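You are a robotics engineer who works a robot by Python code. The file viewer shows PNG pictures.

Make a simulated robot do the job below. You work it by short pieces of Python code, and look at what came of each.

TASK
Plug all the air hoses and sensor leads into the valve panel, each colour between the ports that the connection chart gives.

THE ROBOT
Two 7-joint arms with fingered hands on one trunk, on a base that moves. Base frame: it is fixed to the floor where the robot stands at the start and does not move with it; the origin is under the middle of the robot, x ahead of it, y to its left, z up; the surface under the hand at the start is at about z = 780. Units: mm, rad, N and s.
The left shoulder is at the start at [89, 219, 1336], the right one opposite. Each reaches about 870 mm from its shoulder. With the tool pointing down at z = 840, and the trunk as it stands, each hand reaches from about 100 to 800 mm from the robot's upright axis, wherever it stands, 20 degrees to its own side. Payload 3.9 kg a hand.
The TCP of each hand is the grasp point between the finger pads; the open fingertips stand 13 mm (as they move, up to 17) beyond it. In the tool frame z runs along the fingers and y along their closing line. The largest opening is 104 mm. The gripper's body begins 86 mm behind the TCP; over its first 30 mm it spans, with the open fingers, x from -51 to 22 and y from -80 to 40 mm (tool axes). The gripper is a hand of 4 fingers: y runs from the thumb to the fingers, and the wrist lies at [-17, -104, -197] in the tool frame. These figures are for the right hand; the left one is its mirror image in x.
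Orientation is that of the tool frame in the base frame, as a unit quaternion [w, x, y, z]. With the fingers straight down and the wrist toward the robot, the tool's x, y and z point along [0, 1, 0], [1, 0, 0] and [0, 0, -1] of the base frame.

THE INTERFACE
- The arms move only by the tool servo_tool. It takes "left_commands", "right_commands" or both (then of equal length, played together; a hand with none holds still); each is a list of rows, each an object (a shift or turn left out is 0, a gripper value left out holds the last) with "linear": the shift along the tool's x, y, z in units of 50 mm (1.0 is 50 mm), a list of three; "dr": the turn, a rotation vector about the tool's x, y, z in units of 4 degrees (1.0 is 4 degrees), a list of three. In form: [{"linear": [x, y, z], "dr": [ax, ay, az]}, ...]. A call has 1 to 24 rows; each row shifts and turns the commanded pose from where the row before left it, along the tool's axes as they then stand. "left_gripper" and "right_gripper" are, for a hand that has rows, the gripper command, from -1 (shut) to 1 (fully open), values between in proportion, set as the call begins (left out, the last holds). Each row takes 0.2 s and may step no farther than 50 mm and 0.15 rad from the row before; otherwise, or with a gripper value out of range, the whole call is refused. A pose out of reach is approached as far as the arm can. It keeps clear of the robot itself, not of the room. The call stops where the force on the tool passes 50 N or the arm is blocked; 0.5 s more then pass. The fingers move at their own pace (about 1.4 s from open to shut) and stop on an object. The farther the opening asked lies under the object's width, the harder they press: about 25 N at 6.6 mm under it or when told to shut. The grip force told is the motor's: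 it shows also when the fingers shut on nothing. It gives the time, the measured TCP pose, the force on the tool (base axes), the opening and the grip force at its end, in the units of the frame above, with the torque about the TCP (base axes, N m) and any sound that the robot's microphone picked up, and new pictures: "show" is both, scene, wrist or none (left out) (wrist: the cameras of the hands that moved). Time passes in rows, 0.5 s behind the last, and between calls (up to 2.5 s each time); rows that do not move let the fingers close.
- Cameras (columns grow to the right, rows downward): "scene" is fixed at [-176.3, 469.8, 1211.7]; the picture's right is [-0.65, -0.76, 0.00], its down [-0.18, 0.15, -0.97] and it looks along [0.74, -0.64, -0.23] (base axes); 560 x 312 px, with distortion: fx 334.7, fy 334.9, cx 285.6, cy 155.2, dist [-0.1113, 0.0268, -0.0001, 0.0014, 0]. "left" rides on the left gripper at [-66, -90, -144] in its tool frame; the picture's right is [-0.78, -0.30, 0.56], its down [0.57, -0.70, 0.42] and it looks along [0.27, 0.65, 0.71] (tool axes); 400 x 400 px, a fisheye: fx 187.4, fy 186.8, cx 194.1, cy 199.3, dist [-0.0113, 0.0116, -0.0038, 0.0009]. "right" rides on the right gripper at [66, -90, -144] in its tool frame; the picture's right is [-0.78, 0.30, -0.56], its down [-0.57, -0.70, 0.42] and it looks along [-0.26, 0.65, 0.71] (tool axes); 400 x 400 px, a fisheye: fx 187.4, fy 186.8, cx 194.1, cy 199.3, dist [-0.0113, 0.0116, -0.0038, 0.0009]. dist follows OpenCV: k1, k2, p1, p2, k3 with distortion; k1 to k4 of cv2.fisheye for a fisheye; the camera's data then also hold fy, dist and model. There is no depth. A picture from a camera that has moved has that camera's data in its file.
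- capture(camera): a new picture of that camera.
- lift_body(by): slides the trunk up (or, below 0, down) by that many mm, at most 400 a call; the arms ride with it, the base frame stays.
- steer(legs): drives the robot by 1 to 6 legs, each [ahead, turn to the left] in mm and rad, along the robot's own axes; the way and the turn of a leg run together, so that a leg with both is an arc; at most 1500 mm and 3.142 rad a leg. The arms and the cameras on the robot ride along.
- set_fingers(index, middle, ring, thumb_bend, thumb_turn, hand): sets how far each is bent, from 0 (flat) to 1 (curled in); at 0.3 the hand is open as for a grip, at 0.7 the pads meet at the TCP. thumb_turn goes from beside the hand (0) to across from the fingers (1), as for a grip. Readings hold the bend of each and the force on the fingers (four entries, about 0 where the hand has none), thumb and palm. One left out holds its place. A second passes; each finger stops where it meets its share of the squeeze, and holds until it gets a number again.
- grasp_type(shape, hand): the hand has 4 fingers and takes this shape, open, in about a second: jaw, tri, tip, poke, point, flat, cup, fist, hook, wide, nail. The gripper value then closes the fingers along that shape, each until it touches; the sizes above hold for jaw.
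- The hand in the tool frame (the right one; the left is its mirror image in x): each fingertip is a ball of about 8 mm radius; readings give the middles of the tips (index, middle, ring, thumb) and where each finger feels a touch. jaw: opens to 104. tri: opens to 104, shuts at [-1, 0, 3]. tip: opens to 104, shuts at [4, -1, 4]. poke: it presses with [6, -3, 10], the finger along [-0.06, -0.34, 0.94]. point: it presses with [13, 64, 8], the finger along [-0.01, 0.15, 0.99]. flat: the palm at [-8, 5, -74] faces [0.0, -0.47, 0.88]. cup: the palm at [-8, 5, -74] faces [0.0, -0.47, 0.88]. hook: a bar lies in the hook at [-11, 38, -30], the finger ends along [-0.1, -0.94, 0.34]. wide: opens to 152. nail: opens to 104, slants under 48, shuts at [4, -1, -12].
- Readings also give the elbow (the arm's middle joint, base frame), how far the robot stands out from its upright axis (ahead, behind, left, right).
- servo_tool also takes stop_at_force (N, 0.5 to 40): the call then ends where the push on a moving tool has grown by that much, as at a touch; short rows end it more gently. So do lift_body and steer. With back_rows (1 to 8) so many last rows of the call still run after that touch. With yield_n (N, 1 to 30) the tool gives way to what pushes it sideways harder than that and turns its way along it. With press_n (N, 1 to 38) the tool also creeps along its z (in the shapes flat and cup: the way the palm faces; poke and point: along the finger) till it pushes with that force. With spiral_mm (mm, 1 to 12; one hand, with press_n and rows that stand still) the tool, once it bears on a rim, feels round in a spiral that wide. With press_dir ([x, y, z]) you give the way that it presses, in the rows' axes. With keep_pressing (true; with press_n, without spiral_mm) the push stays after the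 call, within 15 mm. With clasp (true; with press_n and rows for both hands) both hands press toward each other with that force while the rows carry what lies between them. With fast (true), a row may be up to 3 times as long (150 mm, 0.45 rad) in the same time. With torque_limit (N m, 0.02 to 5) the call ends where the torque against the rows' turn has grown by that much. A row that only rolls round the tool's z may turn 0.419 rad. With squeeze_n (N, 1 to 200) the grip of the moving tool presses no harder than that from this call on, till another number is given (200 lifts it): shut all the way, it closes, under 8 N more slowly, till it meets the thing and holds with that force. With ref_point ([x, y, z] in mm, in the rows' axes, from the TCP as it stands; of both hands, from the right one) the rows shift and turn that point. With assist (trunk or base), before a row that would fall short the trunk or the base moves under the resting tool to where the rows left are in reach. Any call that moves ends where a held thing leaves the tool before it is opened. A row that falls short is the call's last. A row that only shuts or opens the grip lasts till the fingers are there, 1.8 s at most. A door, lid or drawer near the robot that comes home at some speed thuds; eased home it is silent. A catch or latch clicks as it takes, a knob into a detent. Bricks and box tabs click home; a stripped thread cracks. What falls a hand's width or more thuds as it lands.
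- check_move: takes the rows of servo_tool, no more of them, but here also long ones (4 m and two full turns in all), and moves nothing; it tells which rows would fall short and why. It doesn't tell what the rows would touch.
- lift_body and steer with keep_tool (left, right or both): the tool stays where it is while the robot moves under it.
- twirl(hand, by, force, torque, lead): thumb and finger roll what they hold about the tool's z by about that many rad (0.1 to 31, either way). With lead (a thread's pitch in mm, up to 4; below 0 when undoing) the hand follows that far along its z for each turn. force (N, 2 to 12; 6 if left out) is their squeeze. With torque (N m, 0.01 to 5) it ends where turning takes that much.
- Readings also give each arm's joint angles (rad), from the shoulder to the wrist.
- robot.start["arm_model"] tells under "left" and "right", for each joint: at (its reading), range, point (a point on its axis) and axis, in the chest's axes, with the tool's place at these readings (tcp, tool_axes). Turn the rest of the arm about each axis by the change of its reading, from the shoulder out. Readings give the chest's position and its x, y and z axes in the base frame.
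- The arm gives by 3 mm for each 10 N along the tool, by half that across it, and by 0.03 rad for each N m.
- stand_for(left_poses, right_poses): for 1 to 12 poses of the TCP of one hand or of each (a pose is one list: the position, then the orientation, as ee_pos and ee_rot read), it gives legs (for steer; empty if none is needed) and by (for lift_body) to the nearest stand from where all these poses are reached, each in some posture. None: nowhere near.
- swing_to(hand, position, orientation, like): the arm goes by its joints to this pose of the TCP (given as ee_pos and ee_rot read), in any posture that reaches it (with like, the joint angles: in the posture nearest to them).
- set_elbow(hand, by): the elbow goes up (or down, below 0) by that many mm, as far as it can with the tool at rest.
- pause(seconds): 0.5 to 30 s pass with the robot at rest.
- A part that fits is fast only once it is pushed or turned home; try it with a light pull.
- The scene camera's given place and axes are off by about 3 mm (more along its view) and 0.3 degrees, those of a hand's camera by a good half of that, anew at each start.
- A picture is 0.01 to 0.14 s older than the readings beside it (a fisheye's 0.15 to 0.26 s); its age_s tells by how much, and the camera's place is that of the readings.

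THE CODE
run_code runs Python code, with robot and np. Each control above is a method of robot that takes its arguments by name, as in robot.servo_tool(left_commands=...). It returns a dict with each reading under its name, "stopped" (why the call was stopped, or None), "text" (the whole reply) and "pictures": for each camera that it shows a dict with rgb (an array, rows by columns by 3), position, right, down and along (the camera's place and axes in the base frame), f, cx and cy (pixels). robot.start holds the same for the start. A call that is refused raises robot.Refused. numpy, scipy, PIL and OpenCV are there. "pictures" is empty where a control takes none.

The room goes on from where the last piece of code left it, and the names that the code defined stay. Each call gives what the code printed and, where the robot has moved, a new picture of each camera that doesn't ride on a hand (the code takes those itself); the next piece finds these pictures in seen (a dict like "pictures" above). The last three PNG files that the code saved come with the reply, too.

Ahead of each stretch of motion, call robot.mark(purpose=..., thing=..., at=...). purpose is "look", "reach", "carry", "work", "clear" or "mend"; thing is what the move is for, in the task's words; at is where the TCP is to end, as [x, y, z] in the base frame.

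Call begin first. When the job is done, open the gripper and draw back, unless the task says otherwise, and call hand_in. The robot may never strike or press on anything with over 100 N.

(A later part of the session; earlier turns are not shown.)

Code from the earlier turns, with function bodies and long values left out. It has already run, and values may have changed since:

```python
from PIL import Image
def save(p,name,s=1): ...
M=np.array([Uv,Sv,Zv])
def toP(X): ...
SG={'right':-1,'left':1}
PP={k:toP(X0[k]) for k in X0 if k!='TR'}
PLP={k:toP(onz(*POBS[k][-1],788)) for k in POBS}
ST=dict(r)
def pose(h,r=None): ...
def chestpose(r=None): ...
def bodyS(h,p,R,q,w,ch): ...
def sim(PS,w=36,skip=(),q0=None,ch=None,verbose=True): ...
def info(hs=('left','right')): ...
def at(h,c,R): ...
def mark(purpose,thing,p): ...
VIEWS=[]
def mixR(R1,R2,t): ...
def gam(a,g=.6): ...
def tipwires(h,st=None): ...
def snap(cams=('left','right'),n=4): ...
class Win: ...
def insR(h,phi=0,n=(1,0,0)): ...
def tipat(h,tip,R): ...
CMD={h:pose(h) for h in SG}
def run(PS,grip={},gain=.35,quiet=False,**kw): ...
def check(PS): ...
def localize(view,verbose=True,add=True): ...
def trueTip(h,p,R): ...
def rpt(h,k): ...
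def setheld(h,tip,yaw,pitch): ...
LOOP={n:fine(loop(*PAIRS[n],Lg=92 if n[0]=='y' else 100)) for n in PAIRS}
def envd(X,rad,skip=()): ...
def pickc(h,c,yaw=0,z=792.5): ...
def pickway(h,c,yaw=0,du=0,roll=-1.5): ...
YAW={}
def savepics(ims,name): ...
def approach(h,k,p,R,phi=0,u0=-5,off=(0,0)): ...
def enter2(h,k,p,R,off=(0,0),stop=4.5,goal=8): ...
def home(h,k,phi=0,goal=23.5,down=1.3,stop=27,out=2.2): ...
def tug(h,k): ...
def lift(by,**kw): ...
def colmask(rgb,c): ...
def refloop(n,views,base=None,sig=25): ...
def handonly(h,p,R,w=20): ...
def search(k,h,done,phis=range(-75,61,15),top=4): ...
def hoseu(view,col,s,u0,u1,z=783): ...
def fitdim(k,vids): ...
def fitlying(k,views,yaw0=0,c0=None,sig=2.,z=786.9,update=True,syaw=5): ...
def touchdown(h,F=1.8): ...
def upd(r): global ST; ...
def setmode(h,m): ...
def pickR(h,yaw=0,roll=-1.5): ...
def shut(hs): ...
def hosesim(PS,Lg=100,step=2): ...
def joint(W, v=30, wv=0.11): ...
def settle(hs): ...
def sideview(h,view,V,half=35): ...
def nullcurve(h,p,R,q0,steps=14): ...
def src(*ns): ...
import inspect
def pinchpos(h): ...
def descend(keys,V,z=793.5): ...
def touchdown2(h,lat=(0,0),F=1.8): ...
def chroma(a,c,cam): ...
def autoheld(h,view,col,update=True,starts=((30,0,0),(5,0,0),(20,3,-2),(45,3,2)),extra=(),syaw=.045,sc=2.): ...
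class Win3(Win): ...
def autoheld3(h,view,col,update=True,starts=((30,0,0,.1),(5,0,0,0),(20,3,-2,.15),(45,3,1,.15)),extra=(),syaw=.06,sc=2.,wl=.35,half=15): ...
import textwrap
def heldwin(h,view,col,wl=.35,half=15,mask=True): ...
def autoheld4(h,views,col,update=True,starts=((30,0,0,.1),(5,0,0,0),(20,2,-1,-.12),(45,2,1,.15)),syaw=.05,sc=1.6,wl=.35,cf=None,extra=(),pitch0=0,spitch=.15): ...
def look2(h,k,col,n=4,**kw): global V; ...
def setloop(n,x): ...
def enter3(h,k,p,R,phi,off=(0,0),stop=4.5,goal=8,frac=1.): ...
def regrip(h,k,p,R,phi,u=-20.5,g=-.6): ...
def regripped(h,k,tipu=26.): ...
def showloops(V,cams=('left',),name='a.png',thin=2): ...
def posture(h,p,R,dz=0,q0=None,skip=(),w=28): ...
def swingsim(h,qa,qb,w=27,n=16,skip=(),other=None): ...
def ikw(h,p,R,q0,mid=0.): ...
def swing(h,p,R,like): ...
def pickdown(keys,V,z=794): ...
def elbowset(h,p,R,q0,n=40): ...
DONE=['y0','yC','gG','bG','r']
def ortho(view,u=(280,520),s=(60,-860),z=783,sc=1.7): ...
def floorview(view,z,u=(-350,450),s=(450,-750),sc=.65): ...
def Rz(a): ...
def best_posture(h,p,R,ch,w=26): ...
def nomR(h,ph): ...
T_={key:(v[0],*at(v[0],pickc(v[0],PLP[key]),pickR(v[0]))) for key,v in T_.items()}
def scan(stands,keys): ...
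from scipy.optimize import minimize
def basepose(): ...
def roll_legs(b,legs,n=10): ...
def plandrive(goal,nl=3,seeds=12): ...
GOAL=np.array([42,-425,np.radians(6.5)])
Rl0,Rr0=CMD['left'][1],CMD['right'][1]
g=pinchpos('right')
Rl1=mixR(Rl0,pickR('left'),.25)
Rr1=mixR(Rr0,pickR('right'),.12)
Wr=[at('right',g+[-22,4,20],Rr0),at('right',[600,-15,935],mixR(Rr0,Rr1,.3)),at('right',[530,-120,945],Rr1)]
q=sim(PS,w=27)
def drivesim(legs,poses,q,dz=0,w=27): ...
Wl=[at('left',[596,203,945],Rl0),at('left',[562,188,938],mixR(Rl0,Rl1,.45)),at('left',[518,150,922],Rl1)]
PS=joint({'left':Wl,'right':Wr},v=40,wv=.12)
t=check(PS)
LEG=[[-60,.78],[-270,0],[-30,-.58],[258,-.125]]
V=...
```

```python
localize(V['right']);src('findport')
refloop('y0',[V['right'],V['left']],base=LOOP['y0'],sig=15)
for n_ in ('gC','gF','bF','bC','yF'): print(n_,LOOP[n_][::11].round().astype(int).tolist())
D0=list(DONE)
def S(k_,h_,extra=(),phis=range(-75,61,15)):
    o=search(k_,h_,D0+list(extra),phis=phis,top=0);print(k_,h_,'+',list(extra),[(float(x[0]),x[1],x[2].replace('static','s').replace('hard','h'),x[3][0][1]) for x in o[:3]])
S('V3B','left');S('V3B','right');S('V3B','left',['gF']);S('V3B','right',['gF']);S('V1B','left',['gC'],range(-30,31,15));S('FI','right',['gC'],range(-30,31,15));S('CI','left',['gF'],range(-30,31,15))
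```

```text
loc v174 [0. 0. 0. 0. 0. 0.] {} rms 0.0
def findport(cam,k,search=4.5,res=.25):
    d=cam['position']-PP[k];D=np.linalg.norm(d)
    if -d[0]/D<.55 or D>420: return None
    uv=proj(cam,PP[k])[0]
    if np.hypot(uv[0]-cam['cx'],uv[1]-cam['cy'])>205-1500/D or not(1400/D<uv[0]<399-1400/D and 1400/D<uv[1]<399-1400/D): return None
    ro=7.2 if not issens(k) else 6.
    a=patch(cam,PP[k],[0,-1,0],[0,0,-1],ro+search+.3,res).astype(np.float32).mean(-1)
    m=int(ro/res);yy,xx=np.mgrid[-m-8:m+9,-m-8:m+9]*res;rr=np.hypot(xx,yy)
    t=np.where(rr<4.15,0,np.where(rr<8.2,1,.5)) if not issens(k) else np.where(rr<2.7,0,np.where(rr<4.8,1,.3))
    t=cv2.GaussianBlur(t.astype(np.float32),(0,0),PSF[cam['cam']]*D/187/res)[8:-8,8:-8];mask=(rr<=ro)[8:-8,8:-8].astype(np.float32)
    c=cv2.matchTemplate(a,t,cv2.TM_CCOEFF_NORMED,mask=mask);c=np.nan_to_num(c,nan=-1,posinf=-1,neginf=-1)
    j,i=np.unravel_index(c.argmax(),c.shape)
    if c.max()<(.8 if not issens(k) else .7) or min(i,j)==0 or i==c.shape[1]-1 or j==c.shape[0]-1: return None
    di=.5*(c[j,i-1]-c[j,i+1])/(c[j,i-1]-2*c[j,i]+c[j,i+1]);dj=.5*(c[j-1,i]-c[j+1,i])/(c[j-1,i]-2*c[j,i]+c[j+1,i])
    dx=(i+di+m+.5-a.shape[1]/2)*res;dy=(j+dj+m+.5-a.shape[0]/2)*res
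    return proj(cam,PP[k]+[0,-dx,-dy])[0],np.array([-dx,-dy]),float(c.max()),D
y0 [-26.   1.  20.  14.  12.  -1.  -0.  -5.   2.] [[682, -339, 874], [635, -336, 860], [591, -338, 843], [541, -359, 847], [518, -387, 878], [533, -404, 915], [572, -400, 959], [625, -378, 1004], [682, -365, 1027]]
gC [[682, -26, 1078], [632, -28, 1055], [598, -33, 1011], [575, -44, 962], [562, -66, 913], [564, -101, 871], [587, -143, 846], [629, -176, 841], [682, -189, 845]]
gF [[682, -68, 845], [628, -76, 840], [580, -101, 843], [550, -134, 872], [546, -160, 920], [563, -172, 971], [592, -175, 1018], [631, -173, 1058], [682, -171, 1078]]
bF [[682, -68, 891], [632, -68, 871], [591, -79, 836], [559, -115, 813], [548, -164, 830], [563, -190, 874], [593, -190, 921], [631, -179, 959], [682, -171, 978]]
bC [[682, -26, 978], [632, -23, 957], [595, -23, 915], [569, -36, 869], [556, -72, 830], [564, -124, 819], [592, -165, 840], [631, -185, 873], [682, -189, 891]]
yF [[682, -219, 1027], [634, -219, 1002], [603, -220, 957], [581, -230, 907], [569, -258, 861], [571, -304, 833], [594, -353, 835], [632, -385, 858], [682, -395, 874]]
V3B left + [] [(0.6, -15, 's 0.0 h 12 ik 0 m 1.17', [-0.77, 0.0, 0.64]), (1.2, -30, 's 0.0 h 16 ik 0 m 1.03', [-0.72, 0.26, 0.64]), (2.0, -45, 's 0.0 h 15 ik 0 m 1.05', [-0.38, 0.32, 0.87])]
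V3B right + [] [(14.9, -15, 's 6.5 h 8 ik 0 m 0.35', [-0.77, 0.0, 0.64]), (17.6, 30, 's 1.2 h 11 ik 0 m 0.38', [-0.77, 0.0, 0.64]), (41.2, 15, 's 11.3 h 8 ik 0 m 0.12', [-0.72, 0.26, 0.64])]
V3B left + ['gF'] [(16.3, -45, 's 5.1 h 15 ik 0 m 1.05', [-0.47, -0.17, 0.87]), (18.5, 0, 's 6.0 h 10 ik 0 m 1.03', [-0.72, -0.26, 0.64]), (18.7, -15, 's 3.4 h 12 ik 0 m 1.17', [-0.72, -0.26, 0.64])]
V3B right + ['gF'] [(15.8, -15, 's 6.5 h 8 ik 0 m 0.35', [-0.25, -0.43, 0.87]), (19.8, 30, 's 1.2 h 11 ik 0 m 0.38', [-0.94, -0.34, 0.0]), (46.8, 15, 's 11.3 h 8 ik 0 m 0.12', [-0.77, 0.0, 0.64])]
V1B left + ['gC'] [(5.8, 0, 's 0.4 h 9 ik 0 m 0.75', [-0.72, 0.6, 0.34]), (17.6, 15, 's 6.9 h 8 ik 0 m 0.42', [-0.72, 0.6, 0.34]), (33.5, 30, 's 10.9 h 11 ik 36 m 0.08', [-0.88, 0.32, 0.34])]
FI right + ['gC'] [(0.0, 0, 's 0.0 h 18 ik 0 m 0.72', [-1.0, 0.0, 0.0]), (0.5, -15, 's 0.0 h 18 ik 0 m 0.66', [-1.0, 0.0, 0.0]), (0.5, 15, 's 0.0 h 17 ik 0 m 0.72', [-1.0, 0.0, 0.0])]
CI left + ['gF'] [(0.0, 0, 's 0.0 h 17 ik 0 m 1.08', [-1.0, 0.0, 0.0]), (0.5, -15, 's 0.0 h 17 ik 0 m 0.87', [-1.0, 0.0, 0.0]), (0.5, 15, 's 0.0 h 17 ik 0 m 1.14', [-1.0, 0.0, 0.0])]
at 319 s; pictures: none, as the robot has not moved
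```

```python
G_=['gC','gF']
for hh in ('left','right'): S('FO',hh,G_);S('CO',hh,G_);S('V3A',hh,G_);S('FS',hh,G_)
S('V1A','left',G_)
```

```text
FO left + ['gC', 'gF'] [(2.2, -60, 's 0.0 h 14 ik 0 m 0.82', [-0.94, -0.34, 0.0]), (2.9, -75, 's 0.0 h 18 ik 0 m 0.88', [-0.88, -0.32, 0.34]), (7.8, -45, 's 2.3 h 9 ik 0 m 0.78', [-0.38, -0.66, 0.64])]
CO left + ['gC', 'gF'] [(7.6, 30, 's 2.0 h 17 ik 0 m 0.64', [-0.47, 0.81, 0.34]), (13.7, 45, 's 6.0 h 17 ik 4 m 0.16', [-0.77, 0.64, 0.0]), (24.1, 15, 's 8.0 h 10 ik 0 m 0.90', [-0.47, 0.81, 0.34])]
V3A left + ['gC', 'gF'] [(5.1, -60, 's 0.0 h 18 ik 0 m 1.04', [-0.47, -0.17, 0.87]), (9.3, 0, 's 1.2 h 17 ik 0 m 1.21', [-0.72, 0.6, 0.34]), (13.3, -45, 's 5.2 h 18 ik 0 m 1.00', [-0.47, -0.17, 0.87])]
FS left + ['gC', 'gF'] [(0.5, -15, 's 0.0 h 18 ik 0 m 0.73', [-1.0, 0.0, 0.0]), (1.0, -30, 's 0.0 h 18 ik 0 m 0.70', [-1.0, 0.0, 0.0]), (1.5, -45, 's 0.0 h 12 ik 0 m 0.71', [-1.0, 0.0, 0.0])]
FO right + ['gC', 'gF'] [(3.8, -45, 's 0.9 h 12 ik 0 m 0.19', [-0.72, 0.6, 0.34]), (19.7, -30, 's 7.4 h 17 ik 0 m 0.43', [-0.72, 0.6, 0.34]), (28.1, -60, 's 10.7 h 6 ik 68 m 0.13', [-0.88, 0.32, 0.34])]
CO right + ['gC', 'gF'] [(2.0, -60, 's 0.0 h 13 ik 300 m 0.16', [-0.94, 0.34, 0.0]), (2.2, -45, 's 0.0 h 17 ik 257 m 0.14', [-0.77, 0.64, 0.0]), (16.4, -30, 's 6.0 h 18 ik 209 m 0.10', [-0.47, 0.81, 0.34])]
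V3A right + ['gC', 'gF'] [(8.5, -15, 's 1.4 h 10 ik 0 m 0.47', [-0.59, -0.49, 0.64]), (24.5, 45, 's 2.7 h 18 ik 0 m 0.42', [-0.94, 0.0, 0.34]), (25.4, 0, 's 10.6 h 14 ik 0 m 0.51', [-0.25, -0.43, 0.87])]
FS right + ['gC', 'gF'] [(0.5, 15, 's 0.0 h 18 ik 0 m 0.76', [-1.0, 0.0, 0.0]), (3.4, 0, 's 1.2 h 17 ik 0 m 0.80', [-0.72, -0.6, 0.34]), (13.2, 30, 's 6.1 h 19 ik 0 m 0.56', [-1.0, 0.0, 0.0])]
V1A left + ['gC', 'gF'] [(6.9, 15, 's 0.0 h 18 ik 0 m 0.71', [-0.77, 0.64, 0.0]), (24.2, 60, 's 4.6 h 16 ik 72 m 0.36', [-0.94, 0.34, 0.0]), (25.8, 30, 's 9.1 h 18 ik 1 m 0.14', [-0.38, 0.66, 0.64])]
at 319 s; pictures: none, as the robot has not moved
```

```python
for key in ('G2L','G2R','G3L','G3R','B3L','B3R','B2L','B2R','Y3L','Y3R'): YAW.setdefault(key,0.)
pics=[fitlying(key,[V['right'],V['left']] if key=='G2L' else [V['right']],0,sig=3) for key in ('G2L','G3L')];savepics(pics,'a.png')
PLP['G2R']=np.array([411.,-797,787])
Rl0,Rr0=CMD['left'][1],CMD['right'][1]
hl=pickway('left',PLP['G2L'],YAW['G2L'])[0];hl=(hl[0]+[0,0,-5],hl[1]);hr=pickway('right',PLP['G2R'],0)[0]
Wl=[at('left',[465,-90,950],mixR(Rl0,hl[1],.3)),at('left',[455,-260,865],mixR(Rl0,hl[1],.75)),hl]
Wr=[at('right',[505,-470,990],mixR(Rr0,hr[1],.3)),at('right',[455,-730,880],mixR(Rr0,hr[1],.8)),hr]
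PS=joint({'left':Wl,'right':Wr},v=42,wv=.12);q=sim(PS,w=24);t=check(PS)
```

```text
G2L [ 441.7 -321.2  786.4] moved [ 0.4  1.2 -0.5] yaw 3.3 cost 41
Traceback (most recent call last):
  File "code75", line 15, in fitlying
    x,e,C=gn(f,[0,0,0,yaw0,0,-.1],[.4,.4,.3,1.2,.04,.04]);f(x)
          ~~^^^^^^^^^^^^^^^^^^^^^^^^^^^^^^^^^^^^^^^^^^^^^
  File "code30", line 4, in gn
    x=np.array(x,float);steps=np.array(steps,float);r0=f(x);lam=.1
                                                       ~^^^
  File "code75", line 13, in f
    r_,reg=w.model(c0+x[:3],ndir(h,x[3]),np.radians(30),x[4:6],dm);res+=[robust(r_),[np.sqrt(reg/.06)]]
           ~~~~~~~^^^^^^^^^^^^^^^^^^^^^^^^^^^^^^^^^^^^^^^^^^^^^^^^
  File "code29", line 59, in model
    co=np.linalg.lstsq(np.vstack([A2*W,Rg]),np.r_[s.y*s.w,np.zeros(nb+3)],rcond=None)[0]
                                                  ~~~^~~~
ValueError: operands could not be broadcast together with shapes (0,) (841,)
at 319 s; pictures: none, as the robot has not moved
```

```python
s_=textwrap.dedent(inspect.getsource(Win.__init__)).replace("s.rgb=cam['rgb'][s.v0:s.v0+s.n,s.u0:s.u0+s.n]","s.rgb=np.pad(cam['rgb'],((150,150),(150,150),(0,0)))[s.v0+150:s.v0+150+s.n,s.u0+150:s.u0+150+s.n]").replace("def __init__","def _wi")
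s_+="    s.w[(s.rgb.astype(int).sum(-1)==0).ravel()]=0\n";exec(s_);Win.__init__=_wi
PLP['G2R']=np.array([411.,-797,787])
Rl0,Rr0=CMD['left'][1],CMD['right'][1]
hl=pickway('left',PLP['G2L'],YAW['G2L'])[0];hl=(hl[0]+[0,0,-5],hl[1]);hr=pickway('right',PLP['G2R'],0)[0]
Wl=[at('left',[465,-90,950],mixR(Rl0,hl[1],.3)),at('left',[455,-260,865],mixR(Rl0,hl[1],.75)),hl]
Wr=[at('right',[505,-470,990],mixR(Rr0,hr[1],.3)),at('right',[455,-730,880],mixR(Rr0,hr[1],.8)),hr]
PS=joint({'left':Wl,'right':Wr},v=42,wv=.12);q=sim(PS,w=24);t=check(PS)
```

```text
left n 16 ikerr 0 margin (np.float64(0.12), 15, 2) q [-0.28 -0.28 -0.73  1.27 -1.57 -1.28  0.84] [('chest', (-60.8, 15, 58)), ('table', (29.0, 15, 10)), ('~bG', (34.8, 9, 1)), ('~y0', (38.5, 15, 7))]
right n 16 ikerr 0 margin (np.float64(0.11), 7, 4) q [ 0.67  1.24 -2.01  2.07 -0.11 -1.78  1.89] [('table', (34.0, 15, 10)), ('~y0', (57.0, 4, 0)), ('~gG', (63.8, 1, 0)), ('~bG', (74.2, 1, 0))]
arm-arm (57, 15)
check: every row is in reach
at 319 s; pictures: scene
```

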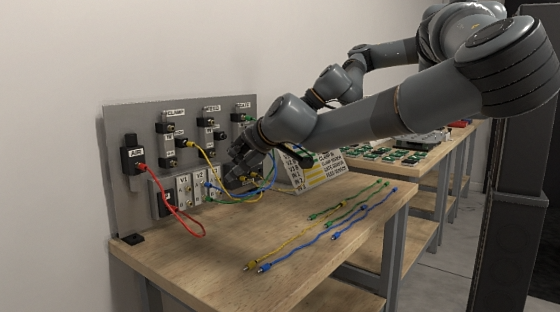

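```python
mark('reach','both plugs of a green air hose',hl[0])
r=run(PS,grip={'left':-.57,'right':-.53});info()
def hoverlook(kl,kr,sig=3):
    global V
    V=snap(('left','right'),n=4)
    for c in V: V[c]['true']=V[c]['tool']
    pics=[fitlying(kl,[V['left']],YAW[kl],sig=sig),fitlying(kr,[V['right']],YAW[kr],sig=sig+2)];savepics(pics,'a.png')
    Image.fromarray(np.hstack([np.array(Image.fromarray(gam(V[c]['rgb'].astype(float),.8)).resize((700,700),Image.LANCZOS)) for c in ('left','right')])).save('b.png')
hoverlook('G2L','G2R')
```

```text
left end err [ 1.8  0.7 -0.4] [-0.01  0.07  0.23]
right end err [ 3.4 -0.9 -1.7] [ 0.09  0.11 -0.11]
left pinch [ 442.9 -331.   819.6] F [0.4 1.2 0. ] w 20.6 gf 0.1 tips [-7.9, 18.0, 3.8] [0.3, -19.2, 3.1] ff [0.1, 0.1, 0.0, 0.1, 0.0, 0.0] q [-0.02 -0.05 -1.02  1.31 -1.15 -1.57  0.89]
right pinch [ 414.4 -787.4  823.3] F [0.2 0.2 0.1] w 23.0 gf 0.0 tips [8.8, 19.4, 4.7] [0.2, -20.4, 2.7] ff [0.0, 0.0, 0.1, 0.0, 0.0, 0.0] q [ 0.67  1.24 -2.01  2.07 -0.11 -1.78  1.89]
G2L [ 440.8 -325.   786.2] moved [-1.  -3.8 -0.7] yaw 4.2 cost 160
G2R [ 414.5 -795.4  786.3] moved [ 3.5  1.6 -0.6] yaw -3.4 cost 81
at 323 s; pictures: scene, a.png, b.png
```

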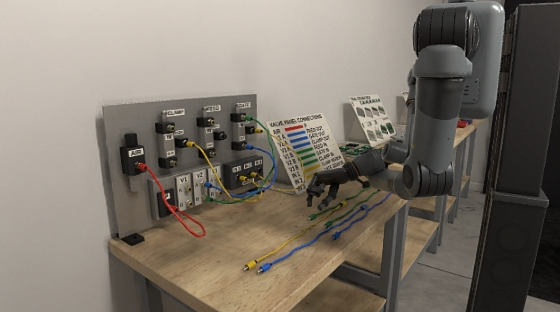

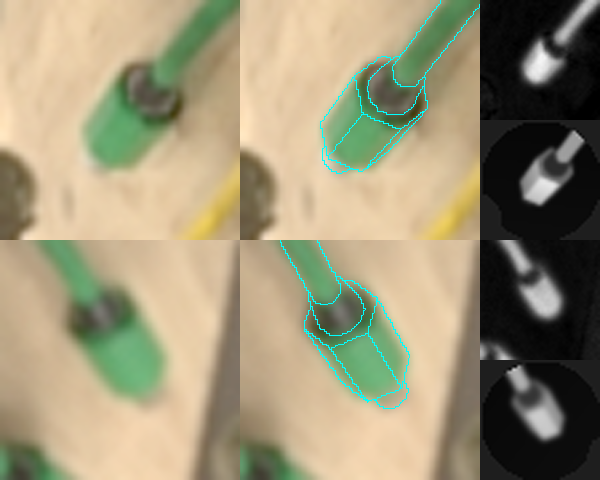

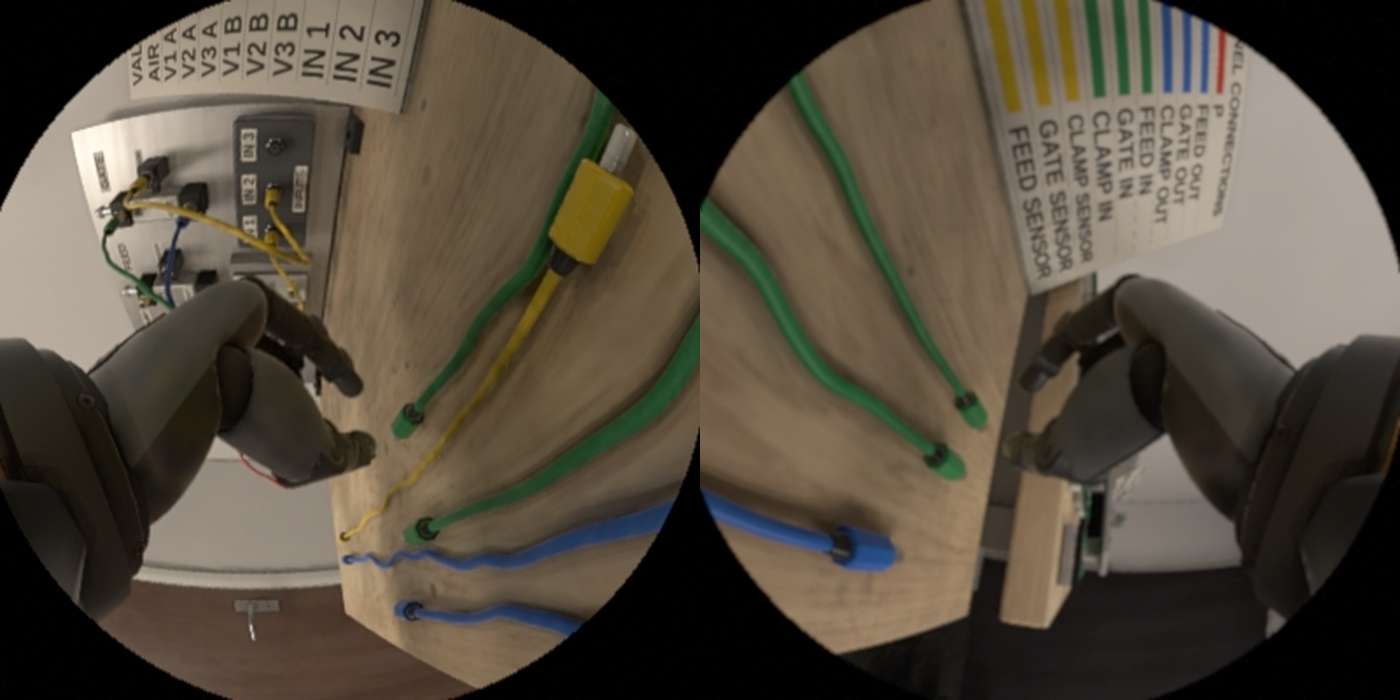

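```python
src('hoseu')
pics=[fitlying(k_,[V['left' if k_[-1]=='L' or k_=='Y3R' else 'right']],0,sig=4) for k_ in ('G3L','B3L','G3R','B3R','Y3R')];savepics(pics,'c.png')
print('yellow u',[hoseu(V['left'],'y',s_,395,430) for s_ in (-315,-328,-340)]);print('blue u',[(s_,hoseu(V['left'],'b',s_,338,372)) for s_ in (-290,-305,-320,-335,-350,-370)])
```

```text
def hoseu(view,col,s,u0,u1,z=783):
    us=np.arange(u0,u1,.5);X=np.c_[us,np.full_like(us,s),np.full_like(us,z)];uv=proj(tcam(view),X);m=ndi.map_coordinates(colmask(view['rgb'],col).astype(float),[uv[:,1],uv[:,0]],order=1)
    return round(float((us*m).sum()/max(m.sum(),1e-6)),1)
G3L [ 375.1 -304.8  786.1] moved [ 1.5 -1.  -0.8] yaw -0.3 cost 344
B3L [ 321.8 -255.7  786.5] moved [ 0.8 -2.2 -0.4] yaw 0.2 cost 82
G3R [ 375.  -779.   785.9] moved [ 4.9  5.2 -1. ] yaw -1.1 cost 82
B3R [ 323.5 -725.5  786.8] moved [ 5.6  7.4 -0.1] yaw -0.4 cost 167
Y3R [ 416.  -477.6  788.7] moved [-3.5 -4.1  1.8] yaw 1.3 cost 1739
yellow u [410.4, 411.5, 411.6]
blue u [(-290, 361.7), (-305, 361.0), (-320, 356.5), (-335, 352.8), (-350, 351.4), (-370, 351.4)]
at 323 s; pictures: c.png
```

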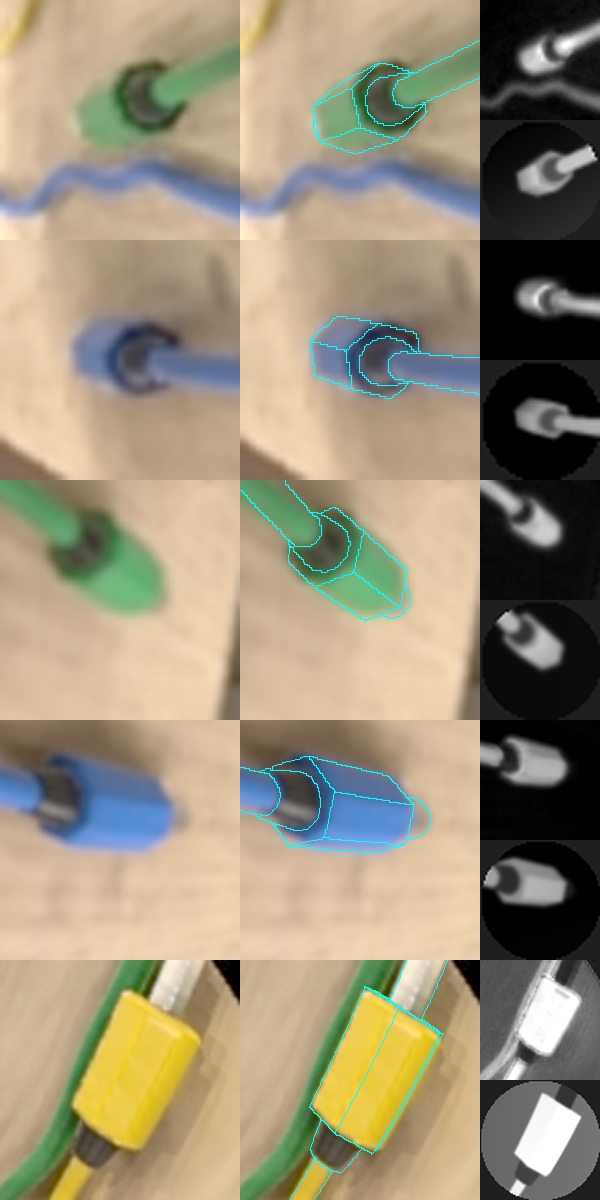

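```python
def grab(keys,col,V,z=794):
    hs=['left' if k_[-1]=='L' else 'right' for k_ in keys]
    lat=pickdown(keys,V,z)
    if max(np.abs(v).max() for v in lat.values())>5: print('too far off');return False
    for hh in hs[::-1]: touchdown2(hh,lat[hh]*.75)
    if max(min(t[2] for t in tipwires(hh)) for hh in hs)>791.3: print('tips high');return False
    shut(hs);ok=settle(hs);print(ok)
    V2=snap(hs,n=3);ws=[autoheld4(hh,[V2[hh]],col)[0] for hh in hs];savepics([w.pic(300) for w in ws],'b.png');return ok
mark('reach','both plugs of a green air hose',at('left',pickc('left',PLP['G2L'],0,790),CMD['left'][1])[0])
ok=grab(['G2L','G2R'],'G',V)
```

```text
left end err [ 1.2 -0.7 -0.6] [0.1  0.06 0.05]
right end err [ 2.9 -0.3  1.6] [-0.31 -0.02  0.25]
G2L [ 440.7 -326.4  785.8] moved [-0.1 -1.4 -1.1] yaw 4.2 cost 172
left lat [-0.1 -0.3]
G2R [ 413.2 -791.6  785.3] moved [-1.2  3.8 -1.6] yaw -2.8 cost 137
right lat [-1.9  3.4]
>> stopped in row 5 (right hand): the force on the tool changed by as much as was asked; the commanded pose now lies on the row's line, as far along as the tool got
right pinch [ 414.8 -791.2  788.8] F [-0.8  0.2  1.1] w 26.8 gf 0.1 tips [8.8, 19.4, 4.7] [-0.4, -20.8, 2.3] ff [0.0, 0.0, 0.1, 0.1, 1.4, 0.0] q [ 0.63  1.15 -1.97  1.94 -0.05 -1.77  1.93]
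[[435.7, -792.9, 787.9], [394.6, -789.0, 789.7]]
>> stopped in row 2 (right hand): the held thing left the tool; the commanded pose is now the measured one
left pinch [ 440.4 -328.6  793.7] F [-0.1 -0.1 -0.7] w 20.6 gf 0.0 tips [-7.9, 18.0, 3.8] [0.3, -19.2, 3.1] ff [0.1, 0.0, 0.0, 0.1, 0.1, 0.0] q [ 0.02 -0.01 -1.06  1.25 -1.09 -1.56  0.97]
[[459.8, -329.7, 793.9], [421.7, -327.6, 794.2]]
tips high
at 326 s; pictures: scene, a.png
```

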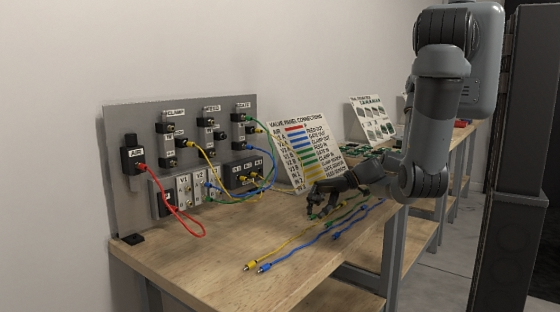

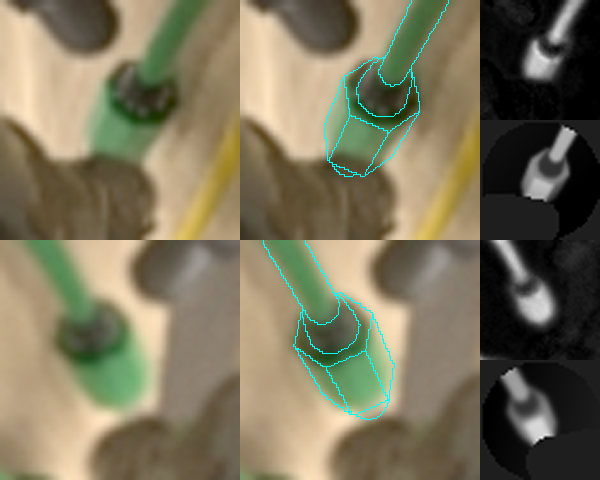

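```python
info(['right']);V2=snap(('right',),n=3);pic=fitlying('G2R',[V2['right']],YAW['G2R'],sig=2,update=False);savepics([pic],'a.png')
touchdown2('left',(0,-.2))
```

```text
right pinch [ 415.1 -791.   789. ] F [-0.   0.7  0.4] w 24.5 gf 0.1 tips [8.8, 19.4, 4.7] [0.4, -21.3, 2.4] ff [0.1, 0.1, 0.0, 0.0, 0.7, 0.1] q [ 0.63  1.15 -1.97  1.94 -0.05 -1.77  1.93]
G2R [ 414.4 -794.8  786.9] moved [ 1.2 -3.2  0. ] yaw -4.9 cost 149
>> stopped in row 5 (left hand): the force on the tool changed by as much as was asked; the commanded pose now lies on the row's line, as far along as the tool got
left pinch [ 441.5 -329.4  789.6] F [0.8 0.  1.8] w 21.9 gf 0.1 tips [-7.9, 18.0, 3.8] [1.6, -20.3, 3.2] ff [0.0, 0.0, 0.1, 0.1, 0.0, 0.0] q [ 0.02 -0.02 -1.06  1.23 -1.09 -1.56  0.98]
[[460.9, -330.6, 789.8], [421.6, -327.6, 790.8]]
at 328 s; pictures: scene, a.png
```

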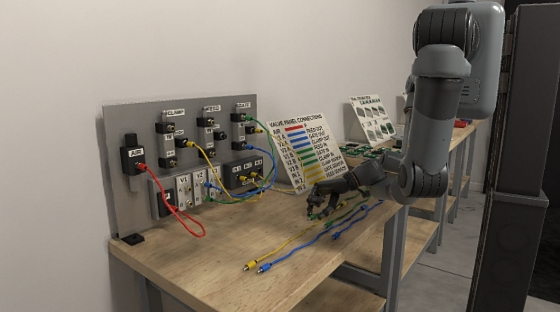

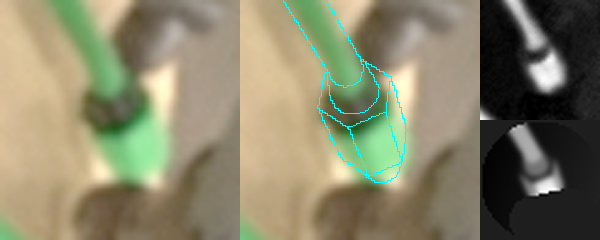

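```python
hs=['left','right'];shut(hs);ok=settle(hs);print(ok)
V=snap(hs,n=3);ws=[autoheld4(hh,[V[hh]],'G')[0] for hh in hs];savepics([w.pic(300) for w in ws],'b.png')
```

```text
left pinch [ 442.  -329.1  790. ] F [ 0.  -0.8  1.9] w 8.6 gf 11.5 tips [-7.7, 10.0, 4.7] [1.2, -12.3, 2.0] ff [13.2, 0.1, 0.0, 0.0, 11.4, 0.1] q [ 0.02 -0.02 -1.06  1.23 -1.09 -1.56  0.98]
right pinch [ 412.3 -789.9  789.2] F [ 0.9 -0.5  1.8] w 9.5 gf 11.5 tips [8.0, 9.7, 4.1] [-2.1, -13.8, 2.8] ff [12.2, 0.1, 0.1, 0.0, 10.5, 0.0] q [ 0.63  1.15 -1.97  1.94 -0.05 -1.78  1.93]
left touch [[-6.3, 7.4, 4.7], None, None, [-1.2, -7.5, 2.7]]
right touch [[7.3, 6.0, 4.7], None, None, [-0.6, -8.5, 3.1]]
left pinch [ 440.  -327.6  793. ] F [ 0.5 -0.7 -0.2] w 9.2 gf 11.2 tips [-8.1, 11.5, 3.6] [1.1, -13.0, 1.5] ff [11.4, 0.0, 0.0, 0.0, 11.4, 0.0] q [ 0.02 -0.01 -1.06  1.25 -1.09 -1.56  0.97]
right pinch [ 411.9 -788.9  792.1] F [ 0.6  0.2 -0.3] w 9.6 gf 10.6 tips [8.0, 9.7, 4.1] [-1.2, -14.8, 2.2] ff [11.1, 0.0, 0.1, 0.0, 11.1, 0.1] q [ 0.63  1.16 -1.97  1.95 -0.05 -1.78  1.93]
left touch [[-6.4, 6.7, 4.0], None, None, [-1.0, -7.6, 3.2]]
right touch [[6.6, 6.9, 3.3], None, None, [0.4, -8.1, 2.9]]
True
left [181] c [ 3.   0.1 -2. ] yaw -2.1 pitch -0.4 roll 29 tip [29.  -0.9 -2.1] cost 75 | touch [[-0.3, -8.1, -0.5], [0.5, 7.1, 1.2]] | alt [(76, [29.1, -0.3, -1.9]), (78, [28.4, -0.4, -2.4]), (78, [28.5, -0.6, -2.9])]
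right [182] c [ 4.8 -1.2 -2.2] yaw 2.4 pitch -2.8 roll 56 tip [30.7 -0.1 -3.5] cost 100 | touch [[-0.9, 8.3, -0.2], [0.6, -7.7, 1.7]] | alt [(101, [29.2, 0.7, -1.2]), (101, [29.4, 0.0, -1.2]), (110, [30.5, 0.3, -2.8])]
at 330 s; pictures: scene, b.png
```

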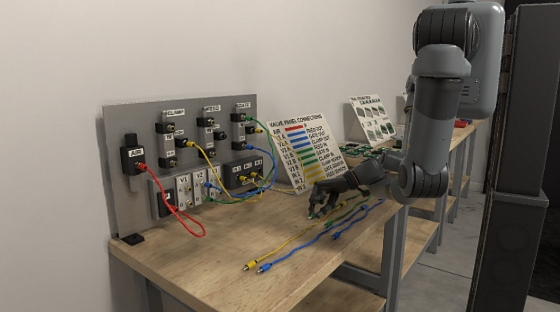

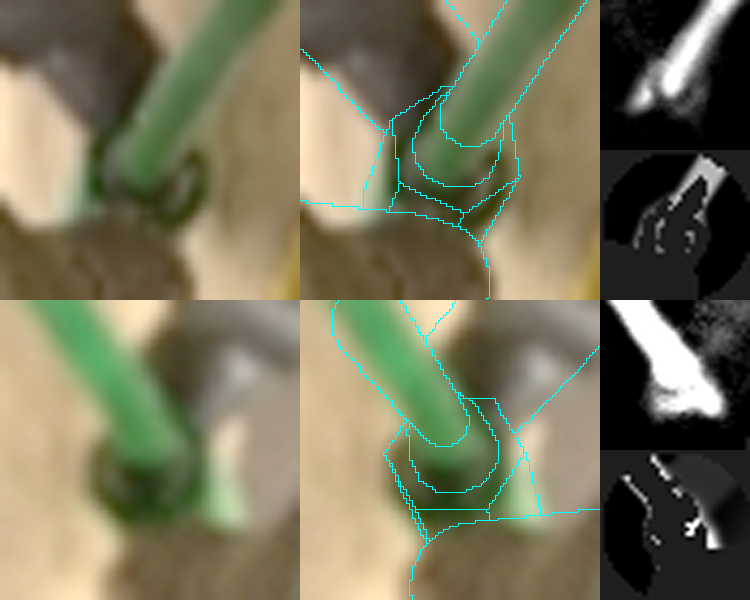

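```python
s_=inspect.getsource(heldwin).replace("'y':((G_-B_)/s>.19)&(G_>.68*R_)","'y':((G_-B_)/s>.19)&(G_>.68*R_)&(G_<.97*R_)&(s>150)");exec(s_)
ws=[autoheld4(hh,[V[hh]],'G')[0] for hh in hs]
setheld('left',[29,-.5,-2.5],-1.5,0);setheld('right',[29.3,0,-1.5],1.5,2)
phi=-27;Rl0,Rr0=CMD['left'][1],CMD['right'][1];Rl1=insR('left',phi);Rr1=insR('right',5);A=PP['V3B']
Wl=[at('left',[441,-324,830],Rl0),at('left',[450,-280,915],mixR(Rl0,Rl1,.28)),at('left',[490,-200,985],mixR(Rl0,Rl1,.7)),at('left',[570,-172,965],Rl1),at('left',[640,-183,885],Rl1),tipat('left',A+[-12,0,3],Rl1)]
Wr=[at('right',[414,-785,830],Rr0),at('right',[440,-715,915],mixR(Rr0,Rr1,.22)),at('right',[475,-570,980],mixR(Rr0,Rr1,.6)),at('right',[495,-440,1005],mixR(Rr0,Rr1,.9)),at('right',[505,-385,1005],Rr1),at('right',[515,-360,1003],Rr1)]
PS=joint({'left':Wl,'right':Wr},v=36,wv=.115)
sim(PS,w=12,skip=('V3B',));t=check(PS);X=hosesim(PS);print(X[::2].round().astype(int).tolist())
```

```text
left [181] c [ 3.9 -0.  -2.1] yaw -2.4 pitch -1.8 roll 39 tip [29.9 -1.1 -2.9] cost 106 | touch [[-0.3, -8.1, -0.5], [0.5, 7.1, 1.2]] | alt [(107, [29.6, -0.7, -3.1]), (107, [29.4, -0.6, -3.3]), (109, [29.5, -1.0, -3.9])]
right [182] c [ 3.2 -0.7 -1.9] yaw 0.9 pitch 0.2 roll 16 tip [29.2 -0.3 -1.9] cost 66 | touch [[-0.9, 8.3, -0.2], [0.6, -7.7, 1.7]] | alt [(66, [29.4, -0.2, -1.5]), (66, [29.8, -0.2, -1.0]), (66, [29.4, -0.3, -1.4])]
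left n 20 ikerr 0 margin (np.float64(0.16), 10, 4) q [ 0.56  0.76 -1.07  1.53  0.4  -0.42 -0.75] [('chest', (-5.2, 0, 58)), ('~gG', (10.3, 18, 44)), ('table', (20.5, 0, 10)), ('~bG', (21.7, 17, 44))]
right n 20 ikerr 0 margin (np.float64(0.03), 11, 4) q [ 1.27  1.02 -1.95  2.24 -0.49 -0.94  1.2 ] [('table', (20.1, 0, 10)), ('chest', (51.7, 8, 52)), ('~y0', (64.6, 19, 10)), ('~gG', (71.8, 19, 0))]
arm-arm (58, 0)
check: every row is in reach
0:d431 low[417, -577, 783] 2:d424 low[415, -537, 804] 4:d409 low[407, -501, 836] 6:d396 low[398, -462, 864] 8:d380 low[394, -418, 889] 10:d355 low[391, -377, 900] 12:d317 low[397, -315, 898] 14:d283 low[415, -279, 891] 16:d268 low[452, -254, 861] 18:d275 low[501, -242, 828] 19:d278 low[527, -231, 819]
[[656, -189, 848], [617, -193, 842], [580, -204, 830], [545, -220, 821], [511, -242, 820], [480, -266, 829], [456, -290, 850], [441, -312, 880], [436, -331, 915], [442, -346, 952], [463, -356, 985], [499, -361, 1000]]
at 330 s; pictures: scene
```

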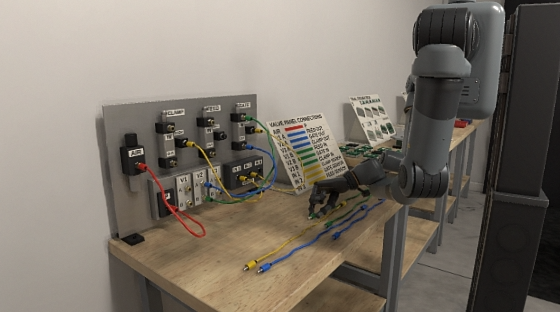

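```python
Wr=[at('right',[414,-785,830],Rr0),at('right',[448,-715,910],mixR(Rr0,Rr1,.22)),at('right',[495,-570,968],mixR(Rr0,Rr1,.6)),at('right',[510,-440,1005],mixR(Rr0,Rr1,.9)),at('right',[515,-385,1012],Rr1),at('right',[522,-360,1015],Rr1)]
PS=joint({'left':Wl,'right':Wr},v=36,wv=.115)
sim(PS,w=12,skip=('V3B',));t=check(PS)
h='left';k='V3B'
if 'every row' in t:
    mark('carry','green air hose to V3 B and CLAMP IN',Wl[-1][0])
    r=run(PS);info();stA=((30,0,0,.1),(5,0,0,0),(20,2,-1,-.15),(45,2,1,-.3),(50,0,0,.25))
    p,R=look2(h,k,'G',starts=stA,spitch=.25)
    Image.fromarray(np.hstack([np.array(Image.fromarray(gam(V[c]['rgb'].astype(float),.8)).resize((700,700),Image.LANCZOS)) for c in ('left','right')])).save('b.png')
```

```text
left n 20 ikerr 0 margin (np.float64(0.16), 10, 4) q [ 0.56  0.76 -1.07  1.53  0.4  -0.42 -0.75] [('chest', (-5.2, 0, 58)), ('~gG', (10.3, 18, 44)), ('table', (20.5, 0, 10)), ('~bG', (21.7, 17, 44))]
right n 20 ikerr 0 margin (np.float64(0.09), 10, 4) q [ 1.3   1.04 -1.94  2.25 -0.45 -0.92  1.19] [('table', (20.3, 0, 10)), ('~y0', (65.5, 17, 10)), ('chest', (68.2, 7, 52)), ('~gG', (69.4, 19, 0))]
arm-arm (58, 0)
check: every row is in reach
left end err [-0.7 -0.6  2.2] [ 0.08 -0.06  0.28]
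right end err [-2.7  1.7  1.4] [ 0.01  0.01 -0.05]
left pinch [ 671.4 -190.5  852.4] F [0.3 0.4 0.2] w 7.7 gf 11.4 tips [-8.2, 9.6, 3.3] [1.1, -13.0, 1.5] ff [21.5, 0.0, 0.0, 0.0, 21.5, 0.0] q [ 0.56  0.77 -1.08  1.53  0.38 -0.42 -0.72]
right pinch [ 519.3 -358.3 1016.4] F [-0.4 -1.8 -0.1] w 10.0 gf 11.8 tips [8.0, 9.7, 4.1] [0.8, -14.2, 1.9] ff [11.1, 0.0, 0.0, 0.0, 11.3, 0.0] q [ 1.3   1.03 -1.94  2.26 -0.45 -0.94  1.19]
loc v183 [ 0.43 -0.17  0.1  -0.09 -0.   -0.05] {'FO': [-0.2, 0.0], 'V1B': [0.7, -0.1]} rms 0.4
left [183] c [ 3.5  1.4 -2.5] yaw -1.7 pitch -0.8 roll 28 tip [29.5  0.7 -2.9] cost 120 | touch [[-0.1, -6.2, -0.3], [0.9, 7.6, 0.5]] | alt [(121, [29.9, 0.7, -2.5]), (125, [28.3, 1.1, -2.3]), (255, [27.5, 1.2, 2.5]), (259, [23.9, 0.6, -10.3])]
tip-port [-11.8   0.5   5.5] [ 1.     0.007 -0.014]
at 335 s; pictures: scene, a.png, b.png
```

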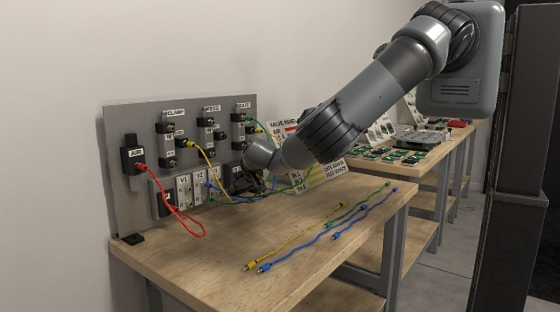

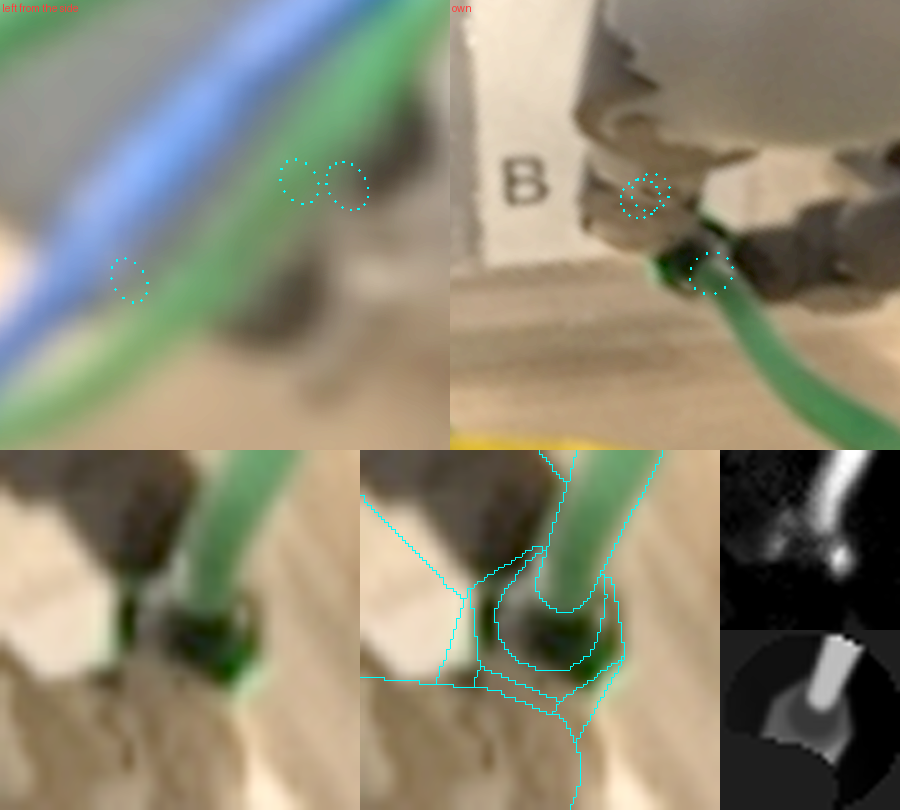

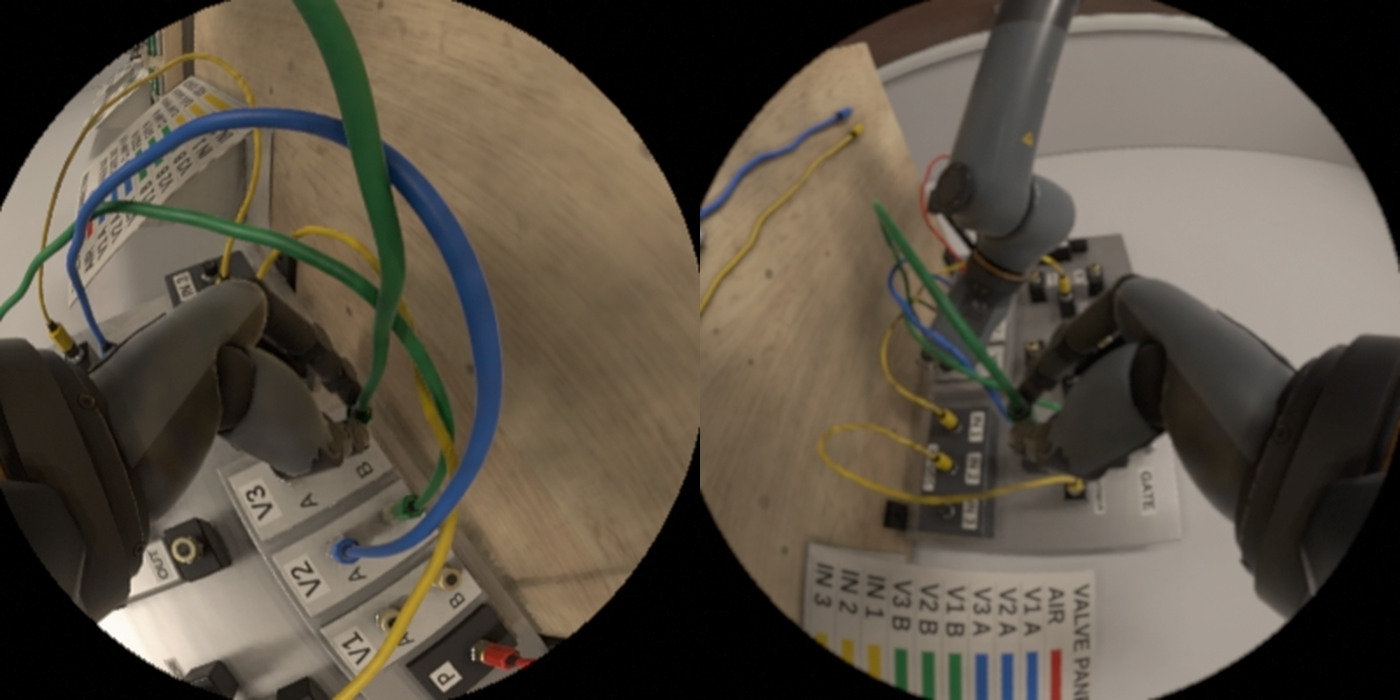

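```python
mark('work','green air hose plug into V3 B',tipat(h,PP[k]+[13,0,0],insR(h,phi))[0])
ok=enter3(h,k,p,R,phi,frac=0.,stop=6,goal=10);print('in',ok)
p,R=look2(h,k,'G',starts=stA,spitch=.25)
```

```text
>> stopped in row 11 (left hand): the force on the tool changed by as much as was asked; the commanded pose now lies on the row's line, as far along as the tool got
left tip-port (reading) [-4.7  1.  -3.7] n [ 1.     0.01  -0.015] F [-2.2  0.3 -0.5] T [0.02 0.03 0.02] gf 21.1 ff [19.3, 0.0, 0.0, 0.0, 19.7, 0.0] touch [[-5.7, 5.3, 4.0], None, None, [-0.8, -7.6, 1.6]]
in False
loc v185 [ 0.32 -0.89  0.61 -0.06 -0.06 -0.08] {'FO': [0.7, -0.7], 'V1A': [0.8, -0.4], 'V1B': [1.8, -1.0]} rms 0.7
left [185] c [ 3.3  0.7 -2.8] yaw 0.2 pitch 0.1 roll 23 tip [29.3  0.8 -2.8] cost 117 | touch [[-0.0, -6.6, -0.3], [-0.5, 7.2, 2.4]] | alt [(117, [29.0, 0.7, -3.0]), (119, [28.9, 1.0, -2.6]), (200, [27.3, 1.2, -0.8]), (219, [25.1, 1.6, -8.6])]
tip-port [-4.6  0.1 -2.9] [0.999 0.032 0.016]
at 337 s; pictures: scene, a.png
```

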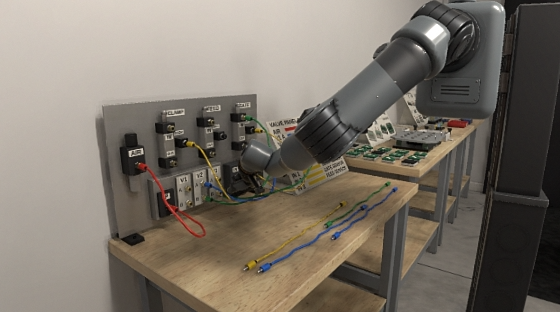

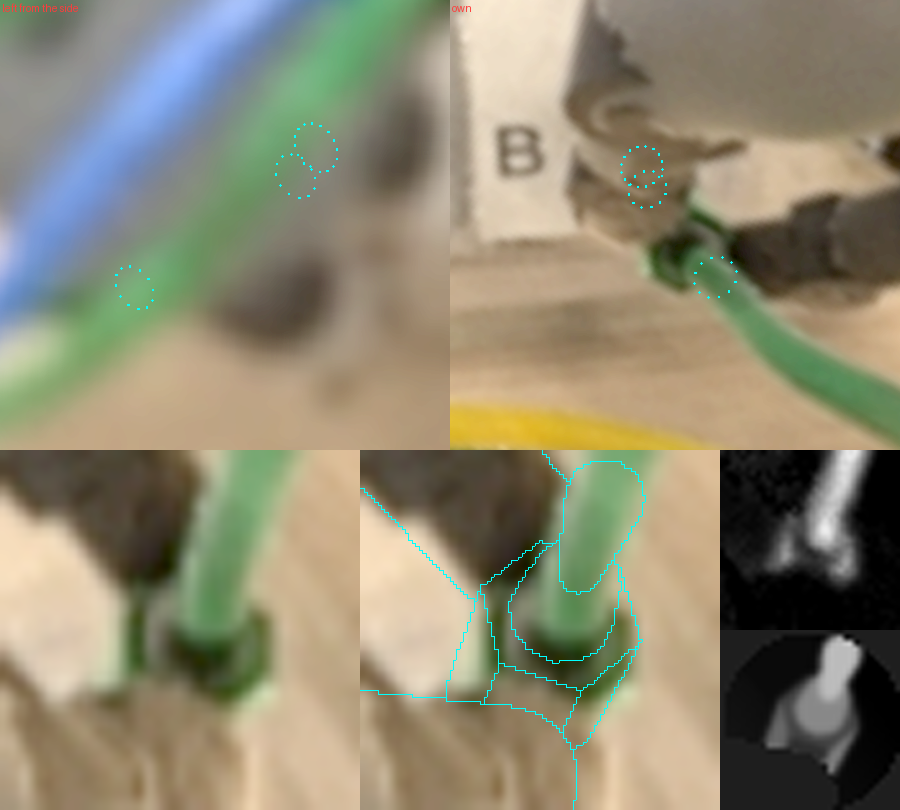

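```python
stB=((30,0,0,0),(5,0,0,-.08),(45,0,1,.08),(20,0,-1,-.16))
ws=autoheld4(h,[VIEWS[183]],'G',cf=7.5,sc=.7,starts=stB,update=False)+autoheld4(h,[V[h]],'G',cf=7.5,sc=.7,starts=stB)
savepics([w.pic(400) for w in ws],'a.png');print('tip-port',(trueTip(h,p,R)[0]-PP[k]).round(1),trueTip(h,p,R)[1].round(3))
X,rad,nh=bodyS(h,p,R,np.array(ST[h+'_joint angles']),10,chestpose());D=envd(X,rad,(k,));print(sorted([(round(v.min()),k_,int(v.argmin())) for k_,v in D.items()])[:5]);info([h])
```

```text
left [183] c [ 7.5  0.7 -2.8] yaw 0.8 pitch 1.6 roll 29 tip [33.4  1.1 -2. ] cost 119 | touch [[-0.1, -6.2, -0.3], [0.9, 7.6, 0.5]] | alt [(119, [33.3, 0.5, -2.2]), (119, [33.5, 1.0, -1.9]), (120, [33.4, 1.2, -1.8])]
left [185] c [ 7.3  0.4 -2.7] yaw -2.2 pitch 1.8 roll 34 tip [33.3 -0.6 -1.8] cost 121 | touch [[-0.0, -6.6, -0.3], [-0.5, 7.2, 2.4]] | alt [(121, [33.1, 0.4, -2.3]), (122, [33.2, -0.5, -1.8]), (122, [33.4, -0.1, -1.9])]
tip-port [-0.5 -1.5 -2.7] [ 1.    -0.019  0.024]
[(13, '~gG', 45), (21, '~bG', 53), (29, '~yC', 8), (33, 'V2B', 10), (35, 'IN1', 36)]
left pinch [ 679.  -190.4  843.3] F [-2.2  0.3 -0.5] w 9.0 gf 21.1 tips [-8.2, 9.6, 3.3] [2.5, -12.6, 2.4] ff [19.3, 0.0, 0.0, 0.0, 19.7, 0.0] q [ 0.58  0.74 -1.09  1.47  0.4  -0.39 -0.73]
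at 337 s; pictures: a.png
```

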